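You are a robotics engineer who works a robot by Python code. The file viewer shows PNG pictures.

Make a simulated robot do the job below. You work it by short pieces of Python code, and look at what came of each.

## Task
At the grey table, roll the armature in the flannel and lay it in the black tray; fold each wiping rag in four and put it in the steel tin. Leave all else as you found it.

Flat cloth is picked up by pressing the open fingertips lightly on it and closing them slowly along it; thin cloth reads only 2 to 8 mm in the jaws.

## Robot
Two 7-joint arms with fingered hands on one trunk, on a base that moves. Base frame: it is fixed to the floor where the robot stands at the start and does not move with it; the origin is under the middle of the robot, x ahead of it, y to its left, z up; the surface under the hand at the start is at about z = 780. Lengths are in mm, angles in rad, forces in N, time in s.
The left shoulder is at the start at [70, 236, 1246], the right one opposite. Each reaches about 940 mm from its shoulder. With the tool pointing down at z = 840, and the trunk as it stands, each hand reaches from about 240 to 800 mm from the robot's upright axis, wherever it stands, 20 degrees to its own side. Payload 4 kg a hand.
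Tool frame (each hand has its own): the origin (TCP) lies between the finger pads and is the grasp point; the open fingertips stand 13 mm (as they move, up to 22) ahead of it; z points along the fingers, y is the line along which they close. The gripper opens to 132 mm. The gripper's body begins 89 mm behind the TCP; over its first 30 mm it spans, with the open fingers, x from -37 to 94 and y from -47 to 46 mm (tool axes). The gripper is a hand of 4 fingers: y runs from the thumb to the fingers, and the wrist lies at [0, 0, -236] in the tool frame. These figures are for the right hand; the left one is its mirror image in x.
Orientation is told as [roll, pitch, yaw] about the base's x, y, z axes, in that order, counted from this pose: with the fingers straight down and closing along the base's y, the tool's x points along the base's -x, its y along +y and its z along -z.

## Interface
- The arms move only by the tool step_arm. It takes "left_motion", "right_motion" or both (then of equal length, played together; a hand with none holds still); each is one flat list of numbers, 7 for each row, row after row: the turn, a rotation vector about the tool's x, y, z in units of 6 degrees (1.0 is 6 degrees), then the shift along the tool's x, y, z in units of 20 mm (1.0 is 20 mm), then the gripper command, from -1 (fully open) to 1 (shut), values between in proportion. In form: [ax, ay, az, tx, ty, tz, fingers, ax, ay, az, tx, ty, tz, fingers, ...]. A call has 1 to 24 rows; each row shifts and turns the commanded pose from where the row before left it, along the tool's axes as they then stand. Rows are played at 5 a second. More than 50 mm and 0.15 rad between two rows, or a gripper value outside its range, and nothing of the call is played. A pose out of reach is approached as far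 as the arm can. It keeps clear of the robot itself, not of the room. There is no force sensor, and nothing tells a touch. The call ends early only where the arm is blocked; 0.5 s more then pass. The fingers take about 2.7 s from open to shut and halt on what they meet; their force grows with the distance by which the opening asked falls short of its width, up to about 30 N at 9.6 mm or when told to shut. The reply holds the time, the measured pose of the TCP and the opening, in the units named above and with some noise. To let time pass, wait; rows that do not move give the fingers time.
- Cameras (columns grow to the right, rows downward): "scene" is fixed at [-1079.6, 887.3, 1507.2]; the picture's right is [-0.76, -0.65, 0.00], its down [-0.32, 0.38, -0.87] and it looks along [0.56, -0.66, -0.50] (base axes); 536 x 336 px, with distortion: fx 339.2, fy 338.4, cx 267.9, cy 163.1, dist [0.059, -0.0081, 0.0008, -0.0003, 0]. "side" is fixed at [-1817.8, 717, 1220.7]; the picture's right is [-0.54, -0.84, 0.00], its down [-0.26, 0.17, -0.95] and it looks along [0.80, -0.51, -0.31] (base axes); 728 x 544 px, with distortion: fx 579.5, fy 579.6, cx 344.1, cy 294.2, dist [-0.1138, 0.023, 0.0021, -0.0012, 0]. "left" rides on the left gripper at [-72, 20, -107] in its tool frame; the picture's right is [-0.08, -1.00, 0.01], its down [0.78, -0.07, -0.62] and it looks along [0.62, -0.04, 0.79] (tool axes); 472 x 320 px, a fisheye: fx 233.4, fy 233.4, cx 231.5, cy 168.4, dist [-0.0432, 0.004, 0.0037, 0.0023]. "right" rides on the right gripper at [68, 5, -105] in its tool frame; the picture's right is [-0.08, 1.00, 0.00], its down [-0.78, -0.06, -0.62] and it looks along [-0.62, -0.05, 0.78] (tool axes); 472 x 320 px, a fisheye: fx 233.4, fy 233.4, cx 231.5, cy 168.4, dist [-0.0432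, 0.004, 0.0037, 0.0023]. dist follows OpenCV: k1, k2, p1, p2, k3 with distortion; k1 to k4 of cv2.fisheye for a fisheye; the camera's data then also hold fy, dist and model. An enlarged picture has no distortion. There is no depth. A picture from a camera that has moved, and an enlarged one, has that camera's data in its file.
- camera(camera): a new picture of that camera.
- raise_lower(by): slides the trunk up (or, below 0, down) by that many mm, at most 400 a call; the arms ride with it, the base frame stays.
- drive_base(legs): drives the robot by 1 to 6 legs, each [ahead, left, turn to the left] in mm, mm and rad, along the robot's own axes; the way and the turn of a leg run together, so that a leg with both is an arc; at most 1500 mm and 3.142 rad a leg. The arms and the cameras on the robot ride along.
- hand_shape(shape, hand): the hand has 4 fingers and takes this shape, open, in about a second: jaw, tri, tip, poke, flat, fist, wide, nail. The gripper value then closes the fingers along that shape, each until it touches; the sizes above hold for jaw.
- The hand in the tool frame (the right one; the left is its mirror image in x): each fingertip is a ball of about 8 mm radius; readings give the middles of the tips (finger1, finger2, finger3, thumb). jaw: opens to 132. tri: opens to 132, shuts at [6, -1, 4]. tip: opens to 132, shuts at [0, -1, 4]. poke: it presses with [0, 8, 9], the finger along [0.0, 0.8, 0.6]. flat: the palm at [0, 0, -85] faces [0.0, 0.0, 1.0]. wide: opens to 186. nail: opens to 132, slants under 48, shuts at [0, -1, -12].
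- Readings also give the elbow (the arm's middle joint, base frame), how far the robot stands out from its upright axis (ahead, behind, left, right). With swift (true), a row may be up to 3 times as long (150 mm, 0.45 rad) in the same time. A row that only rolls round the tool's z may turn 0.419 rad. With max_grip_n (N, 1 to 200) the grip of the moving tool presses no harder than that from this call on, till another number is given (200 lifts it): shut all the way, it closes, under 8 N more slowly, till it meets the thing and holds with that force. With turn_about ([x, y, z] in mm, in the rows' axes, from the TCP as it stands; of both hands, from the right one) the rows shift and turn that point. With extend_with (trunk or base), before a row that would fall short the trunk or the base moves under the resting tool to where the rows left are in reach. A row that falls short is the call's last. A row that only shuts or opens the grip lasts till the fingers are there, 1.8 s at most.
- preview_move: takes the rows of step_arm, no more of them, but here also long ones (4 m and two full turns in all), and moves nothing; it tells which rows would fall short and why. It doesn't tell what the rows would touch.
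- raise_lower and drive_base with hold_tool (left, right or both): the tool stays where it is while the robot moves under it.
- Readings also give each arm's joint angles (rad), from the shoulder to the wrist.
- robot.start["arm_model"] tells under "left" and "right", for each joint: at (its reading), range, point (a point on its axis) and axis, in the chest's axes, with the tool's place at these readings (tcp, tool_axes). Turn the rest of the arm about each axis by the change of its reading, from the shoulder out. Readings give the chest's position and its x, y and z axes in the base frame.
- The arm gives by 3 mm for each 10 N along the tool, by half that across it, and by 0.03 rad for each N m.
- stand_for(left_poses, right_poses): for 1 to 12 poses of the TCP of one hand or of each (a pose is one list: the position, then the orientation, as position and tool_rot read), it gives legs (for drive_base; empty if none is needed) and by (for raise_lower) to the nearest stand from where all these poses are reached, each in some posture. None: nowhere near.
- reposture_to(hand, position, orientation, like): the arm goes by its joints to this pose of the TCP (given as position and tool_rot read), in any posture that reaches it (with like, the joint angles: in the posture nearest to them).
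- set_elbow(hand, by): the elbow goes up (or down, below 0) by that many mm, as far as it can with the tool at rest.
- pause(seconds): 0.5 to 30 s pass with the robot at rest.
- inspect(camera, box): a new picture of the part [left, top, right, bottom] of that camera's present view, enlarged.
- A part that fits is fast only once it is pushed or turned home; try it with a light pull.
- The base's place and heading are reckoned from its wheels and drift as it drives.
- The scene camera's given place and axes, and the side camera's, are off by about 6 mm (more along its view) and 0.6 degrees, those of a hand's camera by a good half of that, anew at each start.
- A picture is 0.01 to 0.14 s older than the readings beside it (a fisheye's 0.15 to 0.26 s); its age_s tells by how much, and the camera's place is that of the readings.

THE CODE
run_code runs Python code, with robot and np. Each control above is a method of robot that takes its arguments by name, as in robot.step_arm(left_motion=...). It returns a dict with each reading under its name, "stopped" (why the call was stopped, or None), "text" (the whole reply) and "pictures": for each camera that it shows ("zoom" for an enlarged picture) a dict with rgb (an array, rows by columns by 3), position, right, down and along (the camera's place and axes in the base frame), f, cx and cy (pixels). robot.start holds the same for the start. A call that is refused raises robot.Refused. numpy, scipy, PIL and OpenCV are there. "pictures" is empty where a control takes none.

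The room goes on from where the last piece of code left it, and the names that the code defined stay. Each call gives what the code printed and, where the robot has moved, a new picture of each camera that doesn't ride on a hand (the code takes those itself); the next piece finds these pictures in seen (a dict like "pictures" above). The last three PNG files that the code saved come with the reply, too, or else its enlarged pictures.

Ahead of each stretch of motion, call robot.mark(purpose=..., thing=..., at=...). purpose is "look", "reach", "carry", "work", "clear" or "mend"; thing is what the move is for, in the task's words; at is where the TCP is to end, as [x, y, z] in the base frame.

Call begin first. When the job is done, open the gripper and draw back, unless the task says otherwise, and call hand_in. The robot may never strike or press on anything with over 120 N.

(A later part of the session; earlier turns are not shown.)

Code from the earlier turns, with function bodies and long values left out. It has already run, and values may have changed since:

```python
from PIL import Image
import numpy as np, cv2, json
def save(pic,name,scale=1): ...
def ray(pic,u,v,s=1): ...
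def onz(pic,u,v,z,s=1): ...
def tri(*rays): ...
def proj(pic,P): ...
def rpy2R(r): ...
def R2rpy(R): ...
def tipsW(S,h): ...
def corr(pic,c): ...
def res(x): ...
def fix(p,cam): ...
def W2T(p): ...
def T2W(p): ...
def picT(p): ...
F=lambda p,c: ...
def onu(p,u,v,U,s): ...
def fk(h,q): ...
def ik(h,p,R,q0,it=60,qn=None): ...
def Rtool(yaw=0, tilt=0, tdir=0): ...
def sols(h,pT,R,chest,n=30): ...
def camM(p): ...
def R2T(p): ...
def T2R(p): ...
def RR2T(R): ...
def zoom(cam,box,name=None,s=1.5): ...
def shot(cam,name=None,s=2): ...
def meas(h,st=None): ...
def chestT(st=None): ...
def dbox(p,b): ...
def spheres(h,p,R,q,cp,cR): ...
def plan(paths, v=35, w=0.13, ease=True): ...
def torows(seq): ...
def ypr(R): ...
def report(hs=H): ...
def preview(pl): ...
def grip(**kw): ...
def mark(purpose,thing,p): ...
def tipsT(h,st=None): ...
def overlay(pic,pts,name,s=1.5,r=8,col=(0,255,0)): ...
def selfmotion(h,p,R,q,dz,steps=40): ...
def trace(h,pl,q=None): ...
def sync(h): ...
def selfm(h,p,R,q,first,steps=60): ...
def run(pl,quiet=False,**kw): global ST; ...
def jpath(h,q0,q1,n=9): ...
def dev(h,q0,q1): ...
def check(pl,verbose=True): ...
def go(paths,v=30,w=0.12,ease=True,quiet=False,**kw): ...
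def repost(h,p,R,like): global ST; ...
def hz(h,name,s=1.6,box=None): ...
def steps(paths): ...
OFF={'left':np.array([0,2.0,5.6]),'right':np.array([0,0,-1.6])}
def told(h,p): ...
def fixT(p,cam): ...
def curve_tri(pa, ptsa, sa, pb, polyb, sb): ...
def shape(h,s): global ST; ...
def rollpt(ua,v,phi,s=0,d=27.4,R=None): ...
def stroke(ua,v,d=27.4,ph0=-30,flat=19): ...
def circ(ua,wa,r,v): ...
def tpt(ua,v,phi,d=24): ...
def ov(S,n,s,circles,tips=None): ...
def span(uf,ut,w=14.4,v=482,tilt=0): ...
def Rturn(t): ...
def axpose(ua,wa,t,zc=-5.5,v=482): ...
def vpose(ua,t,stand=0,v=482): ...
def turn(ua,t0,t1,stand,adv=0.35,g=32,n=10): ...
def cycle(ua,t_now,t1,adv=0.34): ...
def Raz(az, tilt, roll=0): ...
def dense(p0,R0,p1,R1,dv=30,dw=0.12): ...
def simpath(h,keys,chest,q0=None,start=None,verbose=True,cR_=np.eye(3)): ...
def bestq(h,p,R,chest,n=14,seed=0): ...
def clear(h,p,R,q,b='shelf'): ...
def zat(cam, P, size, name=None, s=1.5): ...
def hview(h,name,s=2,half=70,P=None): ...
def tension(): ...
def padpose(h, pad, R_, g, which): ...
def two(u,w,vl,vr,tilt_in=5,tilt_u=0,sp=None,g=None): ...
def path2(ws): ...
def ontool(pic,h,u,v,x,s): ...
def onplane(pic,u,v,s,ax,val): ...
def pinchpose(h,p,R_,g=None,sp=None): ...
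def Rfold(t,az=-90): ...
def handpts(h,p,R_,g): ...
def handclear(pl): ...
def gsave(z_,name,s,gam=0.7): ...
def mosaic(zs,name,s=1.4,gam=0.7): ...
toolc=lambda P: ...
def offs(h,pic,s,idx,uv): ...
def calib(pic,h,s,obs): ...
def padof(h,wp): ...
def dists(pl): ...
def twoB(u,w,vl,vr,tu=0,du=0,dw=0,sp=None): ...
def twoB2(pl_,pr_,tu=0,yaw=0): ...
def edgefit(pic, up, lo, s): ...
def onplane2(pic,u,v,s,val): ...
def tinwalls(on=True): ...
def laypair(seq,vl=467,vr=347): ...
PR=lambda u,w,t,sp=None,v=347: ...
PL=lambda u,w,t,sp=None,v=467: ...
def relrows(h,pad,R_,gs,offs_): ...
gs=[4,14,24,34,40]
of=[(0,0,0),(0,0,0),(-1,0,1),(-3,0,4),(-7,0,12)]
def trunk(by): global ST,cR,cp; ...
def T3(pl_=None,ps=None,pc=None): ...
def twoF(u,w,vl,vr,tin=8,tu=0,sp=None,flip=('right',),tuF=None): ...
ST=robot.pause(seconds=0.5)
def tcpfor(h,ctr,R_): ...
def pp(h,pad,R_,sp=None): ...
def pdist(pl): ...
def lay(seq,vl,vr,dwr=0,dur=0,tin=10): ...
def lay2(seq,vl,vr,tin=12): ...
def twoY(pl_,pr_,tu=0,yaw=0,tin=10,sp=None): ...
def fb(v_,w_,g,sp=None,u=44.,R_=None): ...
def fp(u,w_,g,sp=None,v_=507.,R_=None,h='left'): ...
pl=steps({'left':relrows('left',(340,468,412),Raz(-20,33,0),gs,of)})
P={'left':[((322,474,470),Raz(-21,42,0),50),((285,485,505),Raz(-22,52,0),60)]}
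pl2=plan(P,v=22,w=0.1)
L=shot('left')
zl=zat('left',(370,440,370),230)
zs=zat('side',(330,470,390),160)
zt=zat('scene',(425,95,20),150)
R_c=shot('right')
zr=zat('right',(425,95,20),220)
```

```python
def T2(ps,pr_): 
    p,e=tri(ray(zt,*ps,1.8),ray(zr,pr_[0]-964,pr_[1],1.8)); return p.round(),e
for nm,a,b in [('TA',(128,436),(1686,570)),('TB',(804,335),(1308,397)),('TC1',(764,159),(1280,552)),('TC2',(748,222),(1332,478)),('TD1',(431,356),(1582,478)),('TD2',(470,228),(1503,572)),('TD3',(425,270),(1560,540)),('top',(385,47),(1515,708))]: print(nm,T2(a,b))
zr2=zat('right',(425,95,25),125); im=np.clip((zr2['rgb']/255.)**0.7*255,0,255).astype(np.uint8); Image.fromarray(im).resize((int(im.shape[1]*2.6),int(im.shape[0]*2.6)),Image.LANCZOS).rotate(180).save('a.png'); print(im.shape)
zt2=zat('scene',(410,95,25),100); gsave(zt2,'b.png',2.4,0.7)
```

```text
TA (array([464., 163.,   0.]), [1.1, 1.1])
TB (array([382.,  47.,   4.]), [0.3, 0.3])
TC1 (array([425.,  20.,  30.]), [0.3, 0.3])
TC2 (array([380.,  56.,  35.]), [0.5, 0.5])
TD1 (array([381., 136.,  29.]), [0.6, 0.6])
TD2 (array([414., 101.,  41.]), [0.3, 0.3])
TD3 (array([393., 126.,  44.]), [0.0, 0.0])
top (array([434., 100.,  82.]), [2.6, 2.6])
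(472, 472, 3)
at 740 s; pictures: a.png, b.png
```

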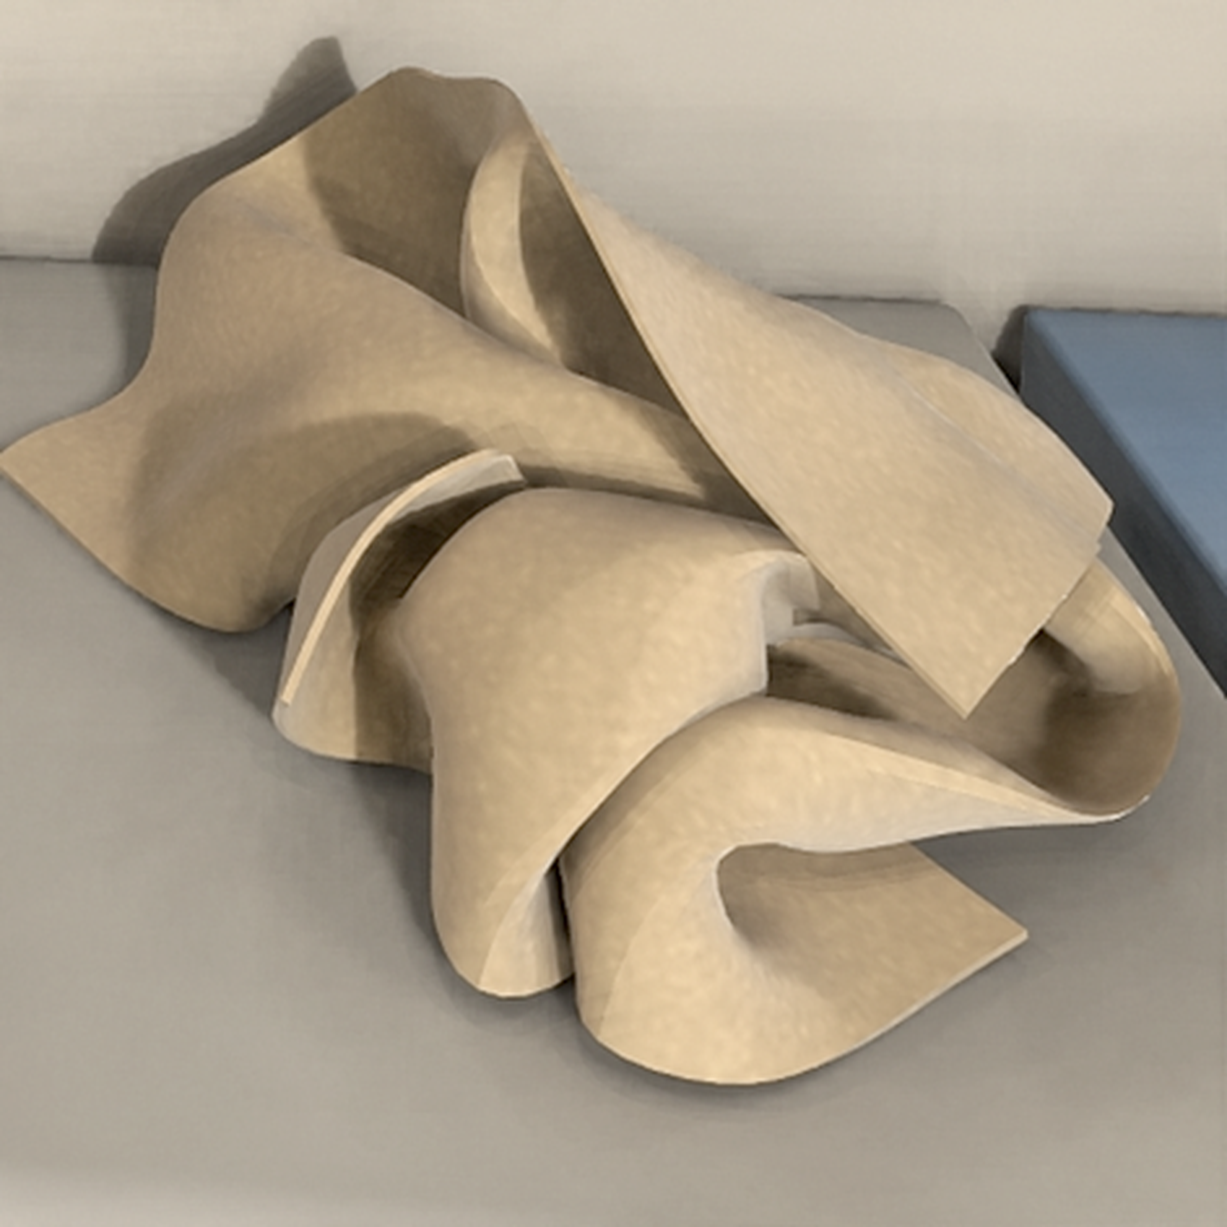

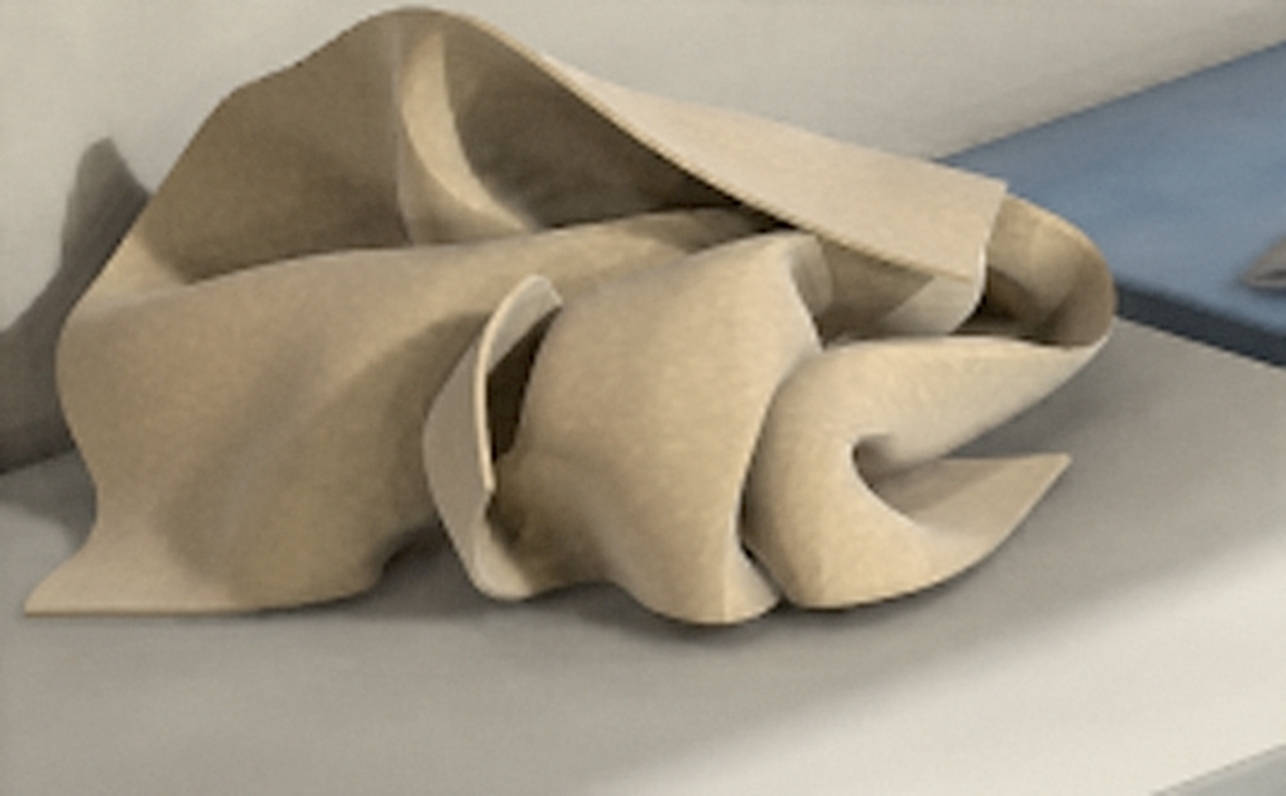

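```python
tinwalls(False); cp,cR=chestT()
for az,tl in [(-40,48),(-30,52),(-20,55)]:
    RD=Raz(az,tl,90); padD=np.array([393,128,28.]); zD=RD[:,2]; print('--',az,tl)
    keys=[('pre',padD-70*zD,RD),('pinch',padD,RD),('up',padD+[-30,10,60],RD),('out',(270,260,140),Raz(5,45,90))]
    r_=simpath('right',keys,cp+[0,0,-180])
r_=simpath('left',[('a',(235,492,505),Raz(-26,54,-10)),('b',(180,520,430),Raz(-38,60,-45)),('c',(100,580,305),Raz(-56,73,-90))],cp)
```

```text
-- -40 48
pre      e0.000 mg 0.40 J5 (24, 'cam', 'tray') [ 1.54  0.3  -1.95  0.96 -1.07 -0.63  1.36] elbow [-35. 146. 394.]
pinch    e0.000 mg 0.52 J4 (21, 'cam', 'table') [ 1.41  0.18 -2.01  0.55 -0.85 -0.47  1.13] elbow [-34. 187. 349.]
up       e0.000 mg 0.42 J5 (19, 'j5', 'shelf') [ 1.56  0.33 -1.97  0.94 -1.04 -0.59  1.3 ] elbow [-37. 136. 402.]
out      e0.000 mg 0.51 J3  [ 1.8   0.71 -2.05  1.75 -0.72 -0.5   0.83] elbow [-98.  16. 467.]
-- -30 52
pre      e0.000 mg 0.58 J5 (12, 'cam', 'tray') [ 1.54  0.47 -1.98  1.22 -0.88 -0.75  1.2 ] elbow [-53.  89. 396.]
pinch    e0.000 mg 0.53 J3 (12, 'cam', 'table') [ 1.44  0.36 -2.04  0.87 -0.67 -0.59  1.03] elbow [-44. 126. 360.]
up       e0.000 mg 0.58 J3 (31, 'cam', 'tray') [ 1.57  0.48 -1.98  1.16 -0.85 -0.69  1.14] elbow [-53.  87. 404.]
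out      e0.000 mg 0.55 J3 (36, 'cam', 'tray') [ 1.78  0.72 -2.02  1.75 -0.73 -0.51  0.81] elbow [-98.  14. 462.]
-- -20 55
pre      e0.000 mg 0.53 J3 (-4, 'cam', 'tray') [ 1.55  0.63 -2.04  1.4  -0.6  -0.78  0.94] elbow [-77.  41. 397.]
pinch    e0.000 mg 0.49 J3 (-1, 'cam', 'tray') [ 1.45  0.49 -2.08  1.04 -0.44 -0.6   0.84] elbow [-59.  83. 364.]
up       e0.000 mg 0.54 J3 (19, 'cam', 'tray') [ 1.58  0.6  -2.03  1.31 -0.6  -0.71  0.91] elbow [-73.  47. 404.]
out      e0.000 mg 0.58 J3 (28, 'cam', 'tray') [ 1.76  0.73 -1.99  1.75 -0.75 -0.52  0.8 ] elbow [-99.  12. 456.]
a        e0.000 mg 0.19 J5  [ 1.44  0.56 -1.04  1.82 -1.27 -0.6  -0.86] elbow [-66. 853. 573.]
b        e0.000 mg 0.42 J4  [ 1.04  0.83 -0.91  2.09 -0.89 -0.53 -0.68] elbow [-147.  932.  486.]
c        e0.000 mg 0.47 J4  [ 0.41  1.14 -0.83  2.05 -0.25  0.08 -0.58] elbow [-289.  998.  452.]
at 740 s; pictures: none, as the robot has not moved
```

```python
mark('reach','corner of the tan rag',(393,128,28))
P={'left':[((235,492,500),Raz(-26,54,-10),60),((178,522,430),Raz(-38,60,-45),60),((100,580,305),Raz(-56,73,-90),60)],
   'right':[((172,226,283),Raz(7,42,90),58),((188,240,290),Raz(-6,44,90),52),((205,255,298),Raz(-20,45,90),46)]}
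pl=plan(P,v=34,w=0.13); handclear(pl); go(P,v=34,w=0.13)
trunk(-180)
RD=Raz(-40,48,90); padD=np.array([393,128,28.]); zD=RD[:,2]
P={'right':[(told('right',(285,215,112)),Raz(-32,47,90),36),(told('right',padD-62*zD),RD,28)]}
pl=plan(P,v=24,w=0.12); handclear(pl); go(P,v=24,w=0.12)
print((tipsT('right')-OFF['right']).round(1))
zl2=zat('left',(385,135,35),130); zr2=zat('right',(388,130,30),100); zt2=zat('scene',(385,135,35),110); mosaic([zl2,zr2],'a.png',1.9,0.7); gsave(zt2,'b.png',2,0.7)
```

```text
hand-hand (155, 6, (10, 6)) {('right', 'shelf'): (np.float64(14.7), 13, 5)}
left rows 13 ikerr 0.001 {} q [ 0.41  1.14 -0.83  2.05 -0.24  0.08 -0.58] min margin 0.20 (J5)
right rows 13 ikerr 0.001 {} q [ 1.75  0.51 -1.99  1.84 -1.29 -0.72  1.68] min margin 0.17 (J5)
left at [ 96.8 577.7 301.3] err [-3.2 -2.3 -3.7] rot err 0.006 grip 59.4 q [0.403, 1.14, -0.833, 2.068, -0.243, 0.066, -0.592]
right at [204.1 252.8 295.8] err [-0.9 -2.2 -2.2] rot err 0.006 grip 46.8 q [1.749, 0.538, -1.99, 1.862, -1.283, -0.733, 1.676]
t 743.3
trunk None [-442.  461.  414.] -180.8
hand-hand (207, 0, (10, 11)) {}
right rows 10 ikerr 0.001 {'shelf': (30, 'j5', 10), 'tray': (34, 'cam', 9), 'tin': (43, 'j5', 10)} q [ 1.56  0.27 -2.06  0.92 -1.03 -0.54  1.39] min margin 0.18 (J5)
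right at [356.8 155.4  67.2] err [-0.9 -2.2 -0.7] rot err 0.003 grip 27.6 q [1.567, 0.298, -2.04, 0.963, -1.031, -0.567, 1.391]
t 748.6
[[403.  248.9  59.3]
 [373.5 170.2  65.4]
 [426.8 228.6  93.5]
 [344.2 135.6  66.3]]
offsets [   0  896 1792]
at 749 s; pictures: scene, side, a.png, b.png
```

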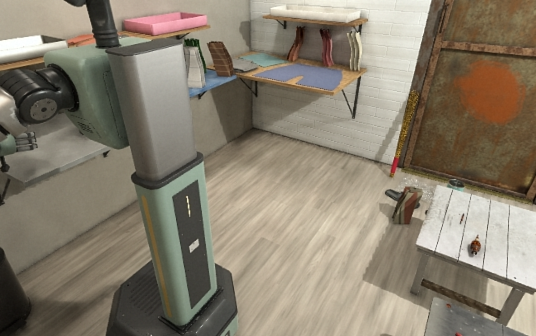

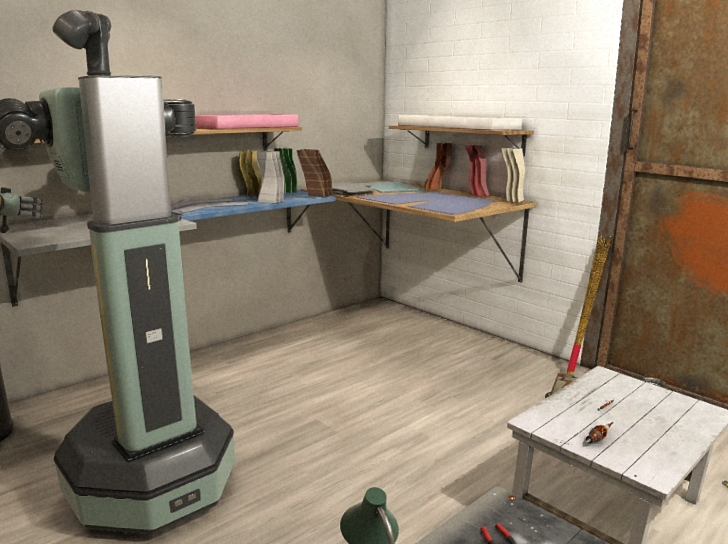

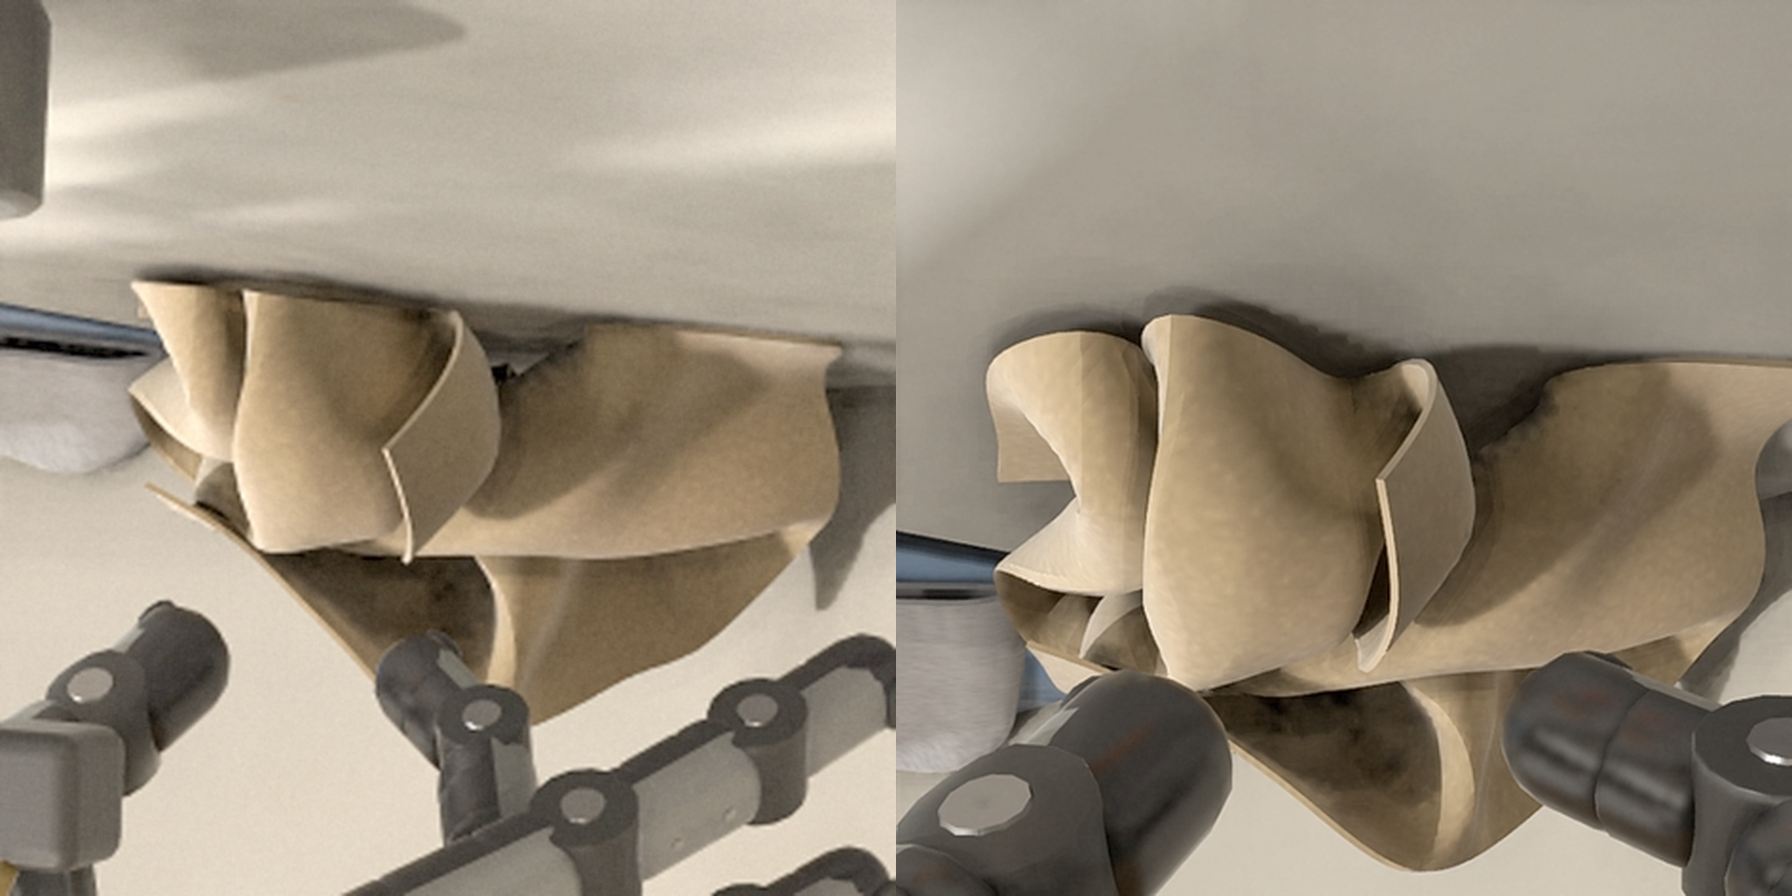

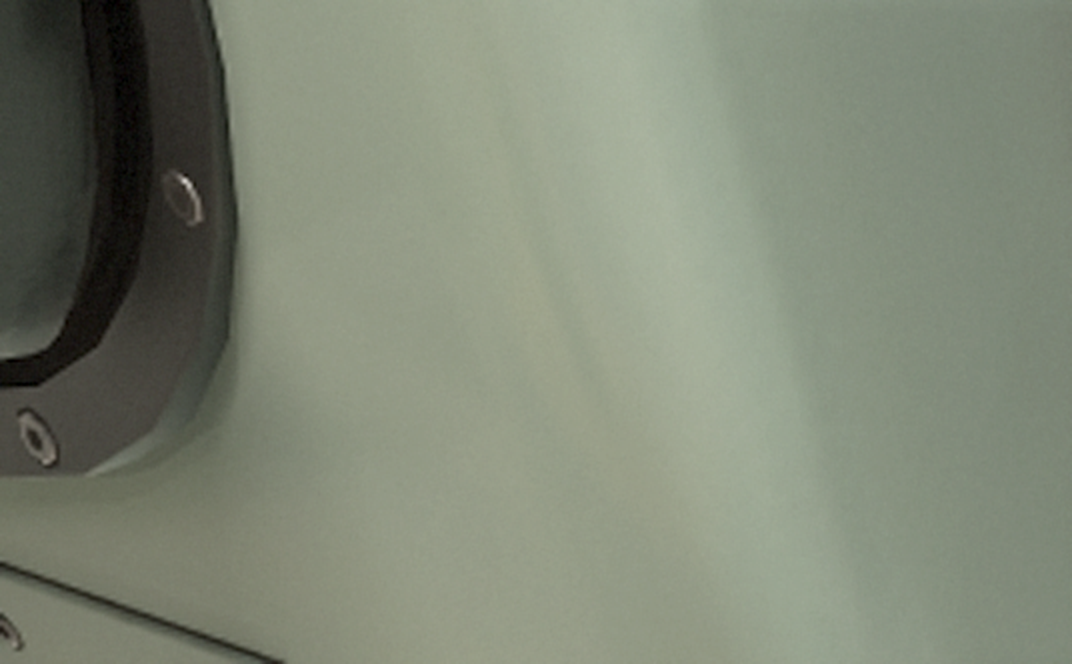

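```python
cr=calib(zr2,'right',1.9,[(3,(1150-896,752)),(1,(1578-896,728))]); cl=calib(zl2,'right',1.9,[(3,(178,655)),(1,(418,682))])
Image.fromarray(zr['rgb'][230:340,280:370]).resize((900,1100),Image.LANCZOS).save('a.png')
print('corner',tri(ray(cr,1379-896,480,1.9),ray(zr,1580-964,480,1.8)),tri(ray(cr,1379-896,480,1.9),ray(cl,384,448,1.9)),tri(ray(zr2,1379-896,480,1.9),ray(zr,1580-964,480,1.8)))
print('rising'); o=curve_tri(cr,[(x-896,y) for x,y in [(1388,540),(1392,600),(1385,645),(1368,668)]],1.9,zr,[(x-964,y) for x,y in [(1580,480),(1573,510),(1555,545),(1528,564),(1503,572),(1494,562)]],1.8)
print('descending'); o=curve_tri(cr,[(x-896,y) for x,y in [(1400,450),(1422,418),(1430,385),(1420,362)]],1.9,cl,[(384,448),(410,418),(440,385),(457,345),(458,318),(445,312)],1.9)
print('foot',onz(cr,1420-896,362,3,1.9).round(),onz(cr,1350-896,378,3,1.9).round(),onz(cr,1170-896,316,3,1.9).round(), cr['position'])
```

```text
offsets [[3.3, 2.7, -0.9], [0.6, 0.7, 0.6]]
offsets [[-8.7, -5.3, 2.4], [-10.0, -7.0, 4.4]]
corner (array([382.73, 135.01,  28.86]), [1.1, 1.1]) (array([387.94, 131.5 ,  27.58]), [0.1, 0.1]) (array([385.85, 134.84,  27.3 ]), [1.9, 1.9])
rising
(492, 540) [390.3 130.2  34.6] [0.0, 0.0]
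(496, 600) [396.9 124.4  40.1] [0.0, 0.0]
(489, 645) [408.8 111.6  42.2] [0.3, 0.3]
(472, 668) [402.6 113.6  46.6] [0.4, 0.4]
descending
(504, 450) [409.9 116.3  13.9] [0.0, 0.0]
(526, 418) [403.5 126.3  13.8] [0.0, 0.0]
(534, 385) [405.8 126.2   8.5] [0.0, 0.0]
(524, 362) [407.  123.7   3.9] [0.0, 0.0]
foot [409. 122.   3.] [405. 112.   3.] [372. 111.   3.] [264.78 240.78  84.95]
at 749 s; pictures: a.png
```

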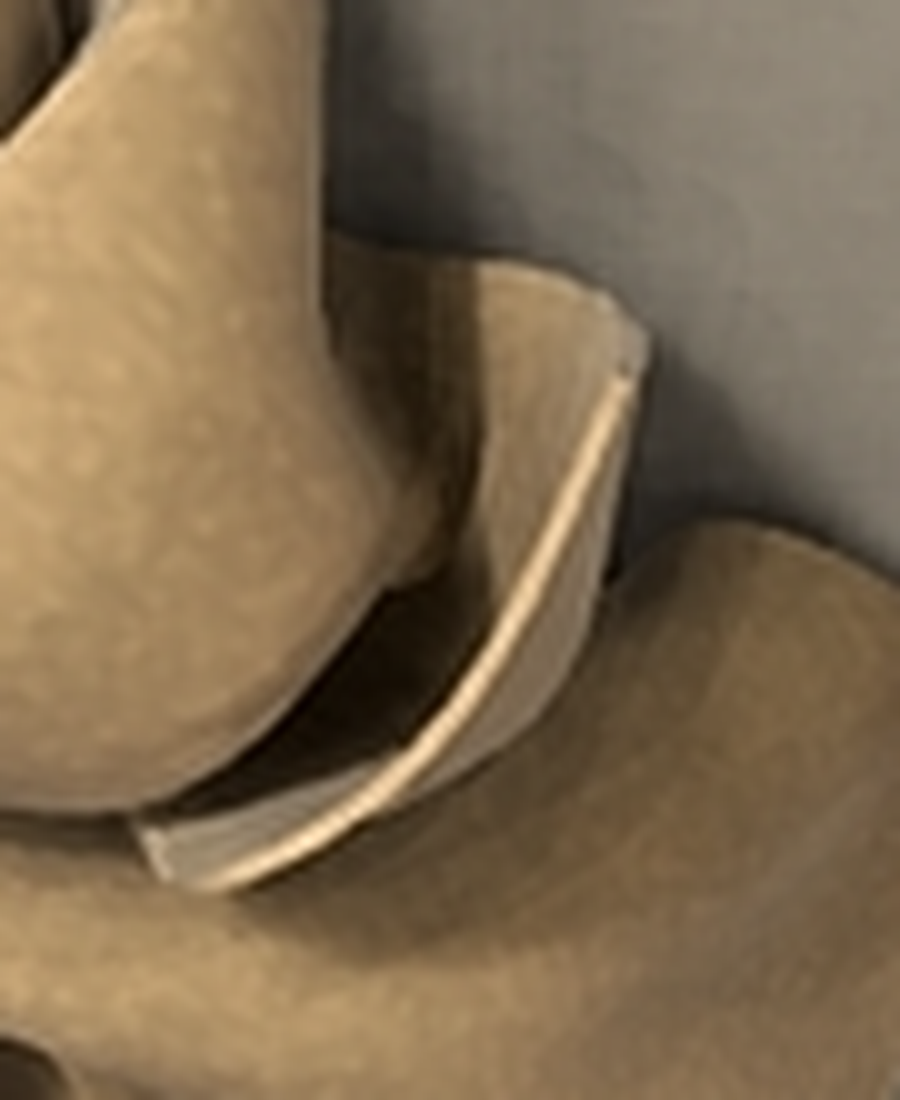

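```python
for c_ in [(328,300),(365,420),(402,500),(385,590),(290,700)]: print(c_,[onz(zr,280+c_[0]/10,230+c_[1]/10,w_,1).round().tolist()[:2] for w_ in (15,25,35)])
print('corner in old pic',onz(zr,280+62.5,230+37,28.5,1).round(1))
RD=Raz(-36,50,90); zD=RD[:,2]; yD=RD[:,1]
def thumbpose(ball,sep,g,sp=None): return (tcpfor('right',np.array(ball,float)+yD*sep/2,RD),RD,g,sp)
P={'right':[thumbpose((364,131,40),42,24,14),thumbpose((381,122.5,30),40,22,9),thumbpose((394,117.5,27),40,22,7)]}
pl=plan(P,v=12,w=0.1); handclear(pl); print(check(pl))
```

```text
(328, 300) [[394.0, 114.0], [382.0, 117.0], [370.0, 120.0]]
(365, 420) [[404.0, 114.0], [392.0, 117.0], [380.0, 120.0]]
(402, 500) [[411.0, 115.0], [399.0, 118.0], [387.0, 121.0]]
(385, 590) [[420.0, 112.0], [407.0, 115.0], [395.0, 118.0]]
(290, 700) [[431.0, 103.0], [418.0, 106.0], [405.0, 110.0]]
corner in old pic [382.1 134.9  28.5]
hand-hand (269, 0, (10, 22)) {('right', 'table'): (np.float64(12.0), 8, 10)}
right rows 8 ikerr 0.001 {'shelf': (30, 'j5', 0), 'table': (18, 'cam', 8), 'tray': (32, 'cam', 2), 'tin': (42, 'j5', 0)} q [ 1.43  0.16 -2.12  0.57 -0.78 -0.42  1.15] min margin 0.44 (J5)
True
at 749 s; pictures: none, as the robot has not moved
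```

```python
P={'right':[thumbpose((364,132,40),42,24,14),thumbpose((380,123.5,30.5),40,22,9),thumbpose((394,119,27.5),40,22,7)]}
go(P,v=12,w=0.1)
print((tipsT('right')-OFF['right']).round(1))
zl2=zat('left',(395,130,30),90); zr2=zat('right',(398,128,28),80); mosaic([zl2,zr2],'a.png',1.9,0.7)
```

```text
right rows 8 ikerr 0.001 {'shelf': (30, 'j5', 0), 'table': (18, 'cam', 7), 'tray': (32, 'cam', 2), 'tin': (42, 'j5', 0)} q [ 1.43  0.16 -2.12  0.57 -0.78 -0.42  1.15] min margin 0.44 (J5)
right at [403.5 138.1  28.8] err [-0.9 -1.4 -1. ] rot err 0.002 grip 21.0 q [1.447, 0.201, -2.103, 0.639, -0.782, -0.459, 1.162]
t 750.7
[[445.2 235.7  20.4]
 [417.1 149.9  27.1]
 [468.2 217.9  56. ]
 [393.4 119.7  27.7]]
offsets [   0  896 1792]
at 751 s; pictures: scene, side, a.png
```

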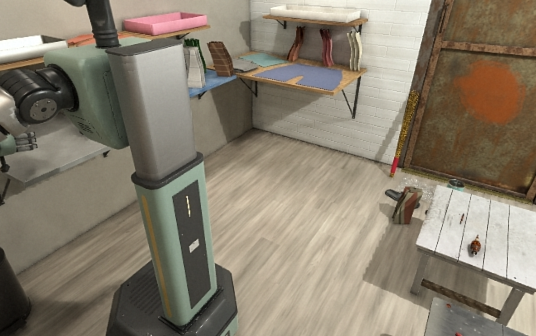

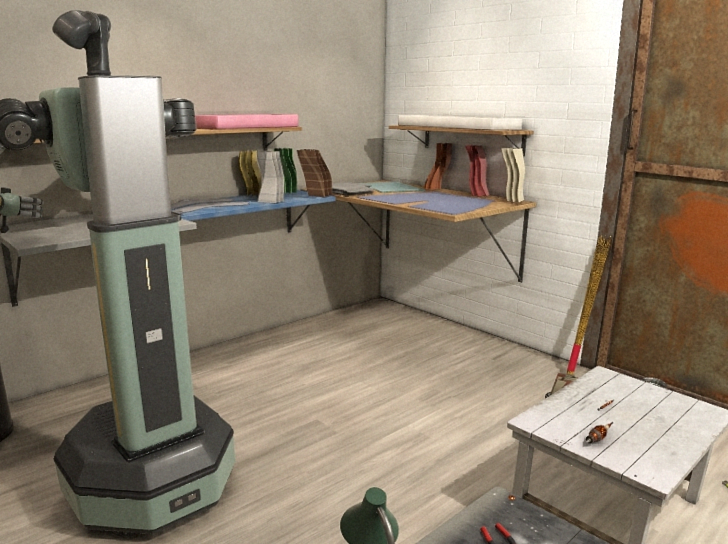

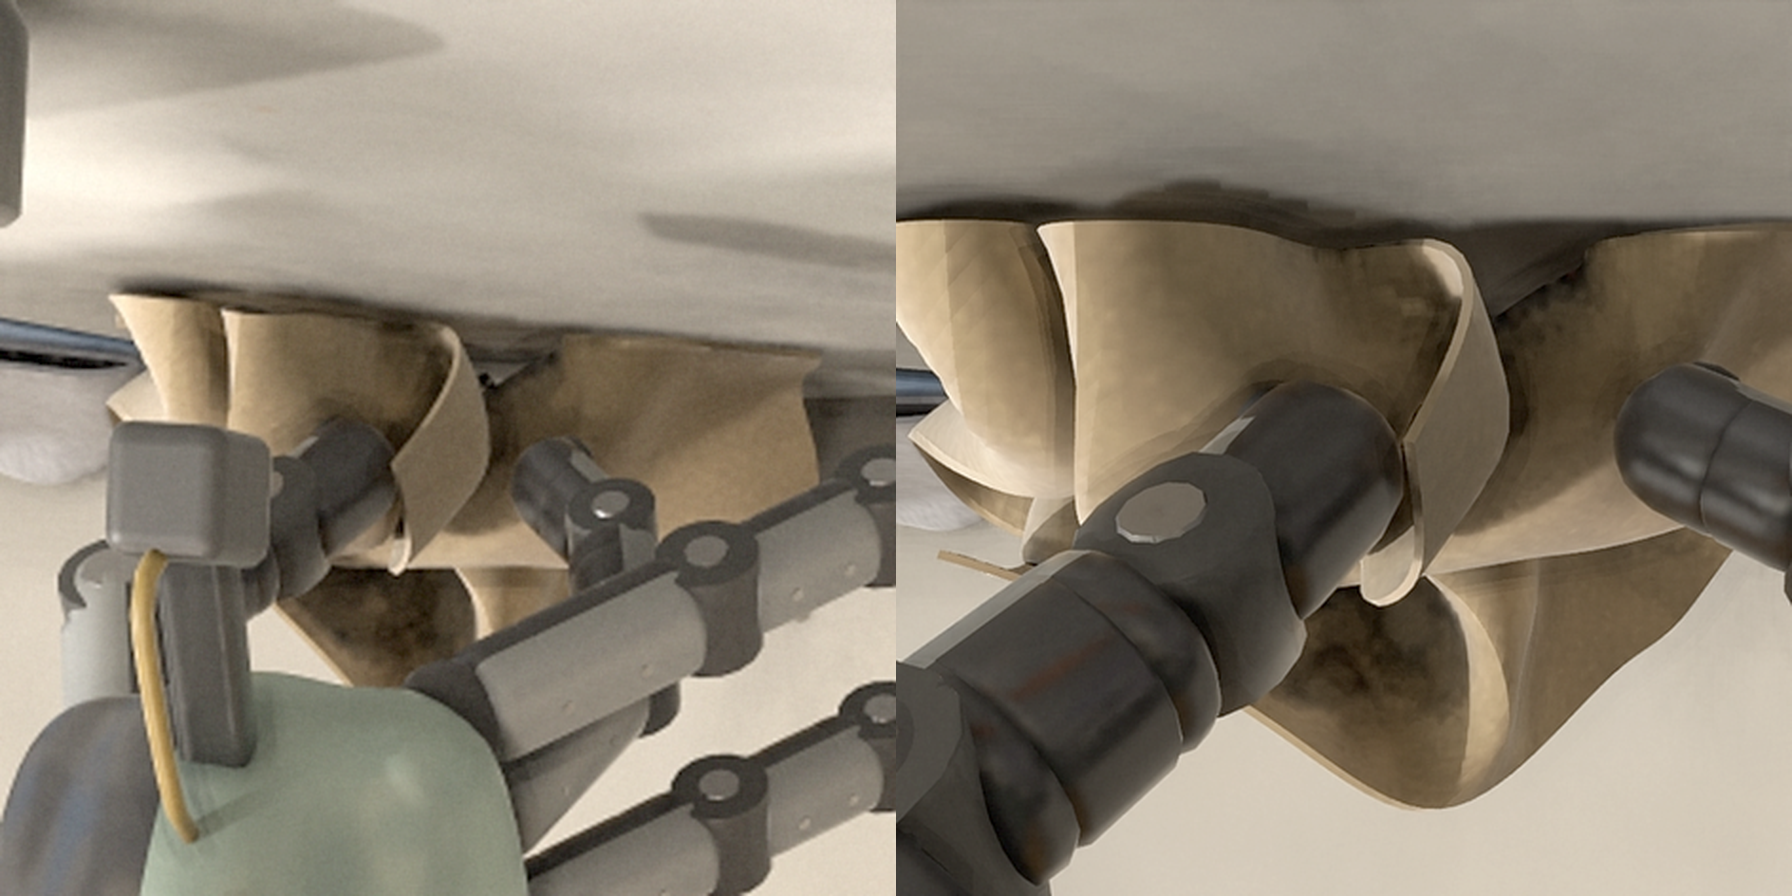

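```python
fw=np.array([0.81,-0.59,0]); ctr=np.array([398.7,127,27.5])+4.5*fw+2.5*yD
pA=tcpfor('right',ctr+6*yD,RD); pB=tcpfor('right',ctr,RD)
run(steps({'right':[(pA,RD,18),((pA+pB)/2,RD,8),(pB,RD,-18),(pB,RD,-18),(pB,RD,-18)]}),max_grip_n=14)
zr2=zat('right',(400,128,28),80)
mark('carry','tan rag: lift it out by its corner',(145,405,370))
go({'right':[(pB+[-8,4,14],RD,None,10),(pB+[-34,20,54],Raz(-32,50,90),None,16)]},v=16,w=0.1)
print((tipsT('right')-OFF['right']).round(1))
zl2=zat('left',(385,130,50),170); zr3=hview('right',None,half=75); mosaic([zr2,zl2,zr3],'a.png',1.3,0.7)
```

```text
right at [402.  128.   28.1] err [-0.5 -2.7 -1.7] rot err 0.003 grip 0.0 q [1.45, 0.225, -2.107, 0.661, -0.771, -0.463, 1.159]
t 752.2
right rows 7 ikerr 0.001 {'shelf': (35, 'j5', 5), 'table': (18, 'cam', 0), 'tray': (42, 'cam', 6), 'tin': (48, 'j5', 5)} q [ 1.61  0.37 -2.09  1.06 -0.89 -0.57  1.26] min margin 0.46 (J3)
right at [367.5 148.7  82.6] err [-1.  -2.  -1.2] rot err 0.007 grip 0.0 q [1.635, 0.389, -2.117, 1.11, -0.89, -0.574, 1.288]
t 754.0
[[398.7 220.9  64.1]
 [374.8 151.1  79.7]
 [423.5 205.3 100.5]
 [366.6 143.7  82.5]]
offsets [   0  613 1226 1839]
at 754 s; pictures: scene, side, a.png
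```

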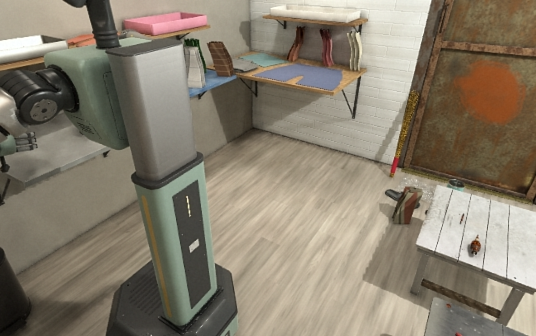

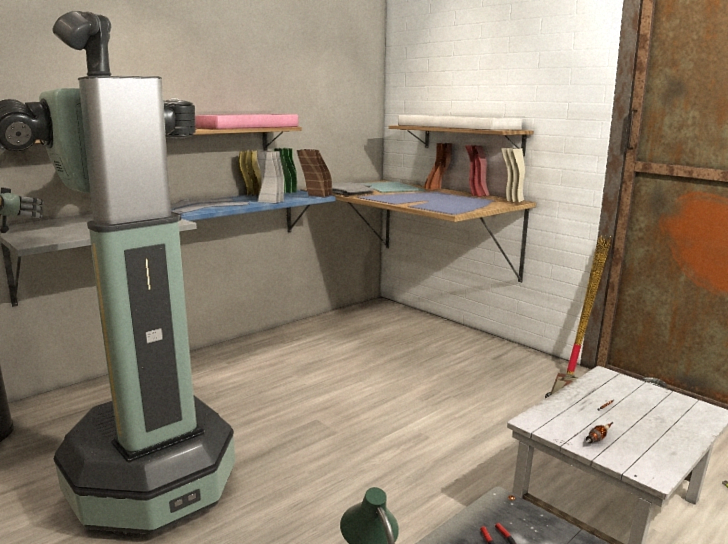

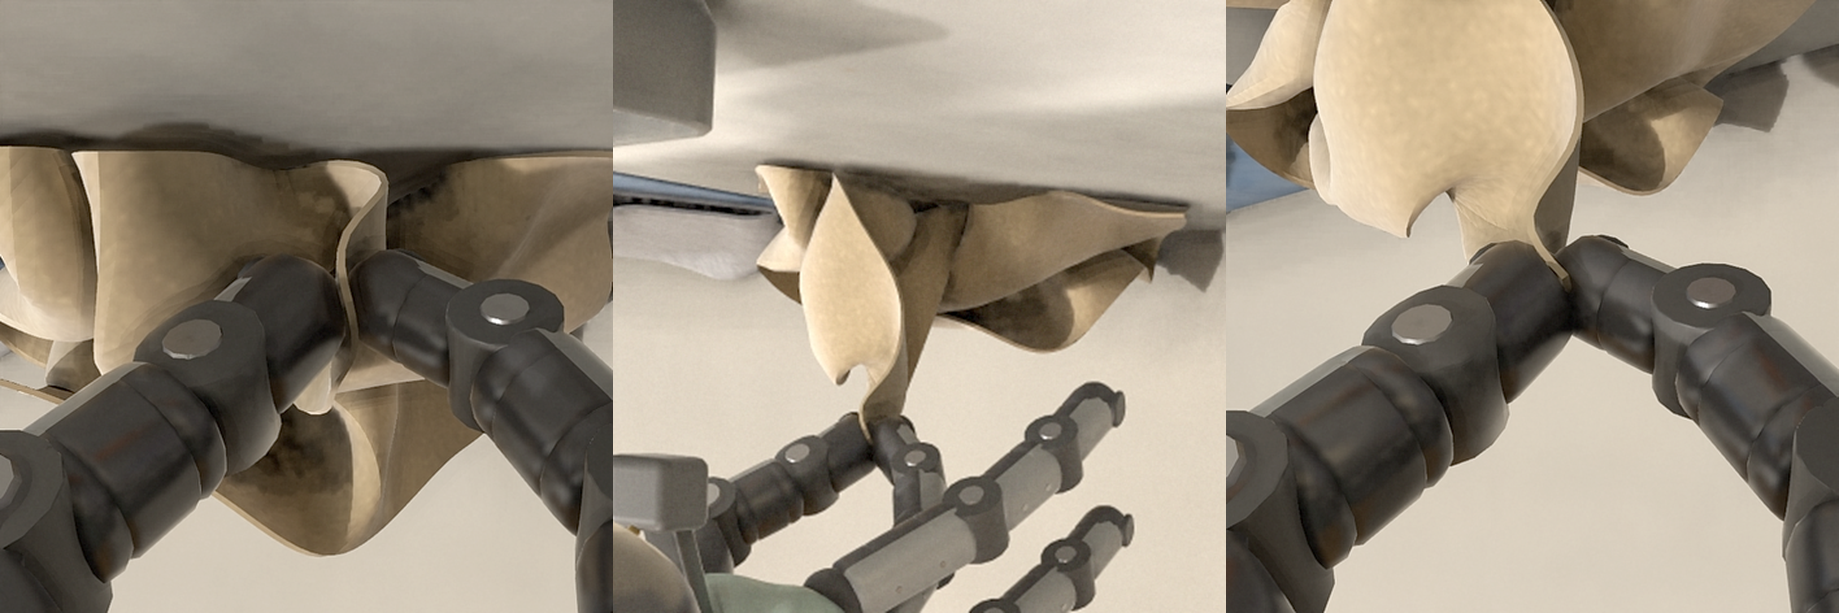

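```python
print(ST['right_fingertips'])
zr3=hview('right',None,half=32); zl2=zat('left',(371,147,80),50); mosaic([zr3,zl2],'a.png',1.9,0.6)
```

```text
[[23.0, 77.8, 4.1], [0.3, 5.9, 6.7], [-23.7, 77.7, 3.4], [0.1, -4.7, 2.5]]
offsets [   0  896 1792]
at 754 s; pictures: a.png
```

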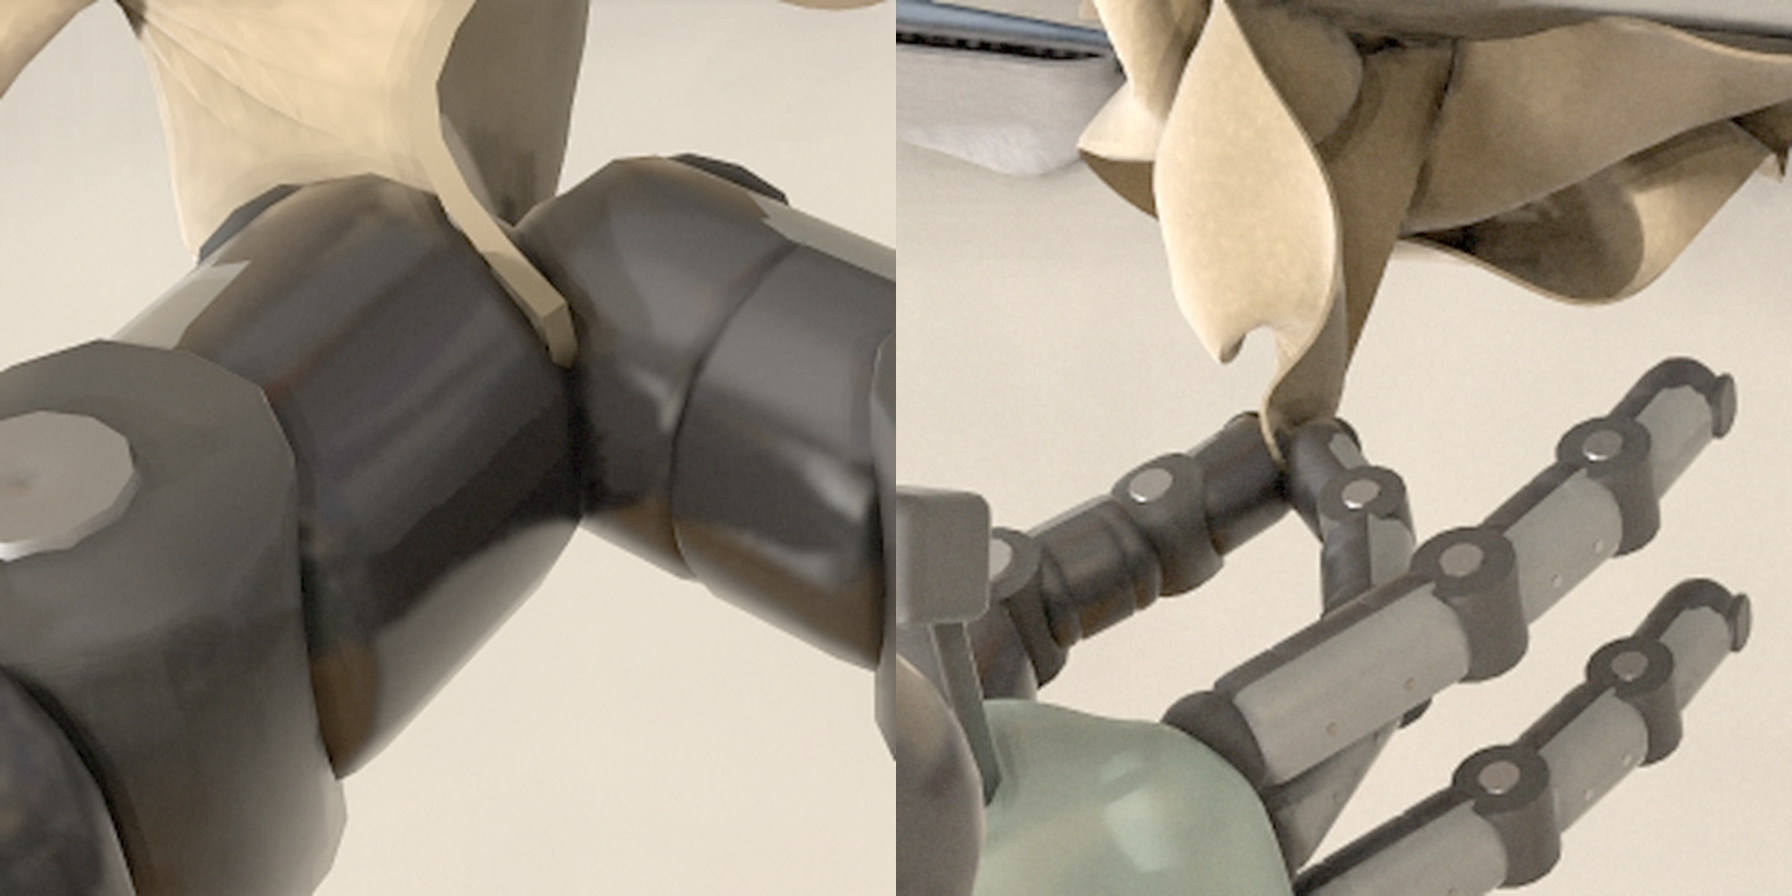

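```python
P={'right':[(told('right',(345,215,105)),Raz(-10,49,90),None),(told('right',(312,295,135)),Raz(18,47,90),None)]}
pl=plan(P,v=18,w=0.1); handclear(pl); go(P,v=18,w=0.1)
print(ST['right_fingertips'])
zr4=hview('right',None,half=32); zl2=zat('left',(350,230,70),300); mosaic([zr4,zl2],'a.png',1.9,0.6)
```

```text
hand-hand (242, 11, (10, 12)) {}
right rows 11 ikerr 0.001 {'shelf': (40, 'j5', 0), 'tray': (38, 'cam', 3)} q [ 1.87  0.6  -2.26  1.58 -0.4  -0.27  0.64] min margin 0.30 (J3)
right at [310.5 292.2 132.4] err [-1.5 -2.8 -1. ] rot err 0.005 grip 0.0 q [1.792, 0.667, -2.126, 1.602, -0.461, -0.309, 0.548]
t 756.9
[[23.0, 77.8, 4.1], [0.3, 5.9, 6.7], [-23.7, 77.7, 3.4], [0.2, -6.2, 4.4]]
offsets [   0  896 1792]
at 757 s; pictures: scene, side, a.png
```

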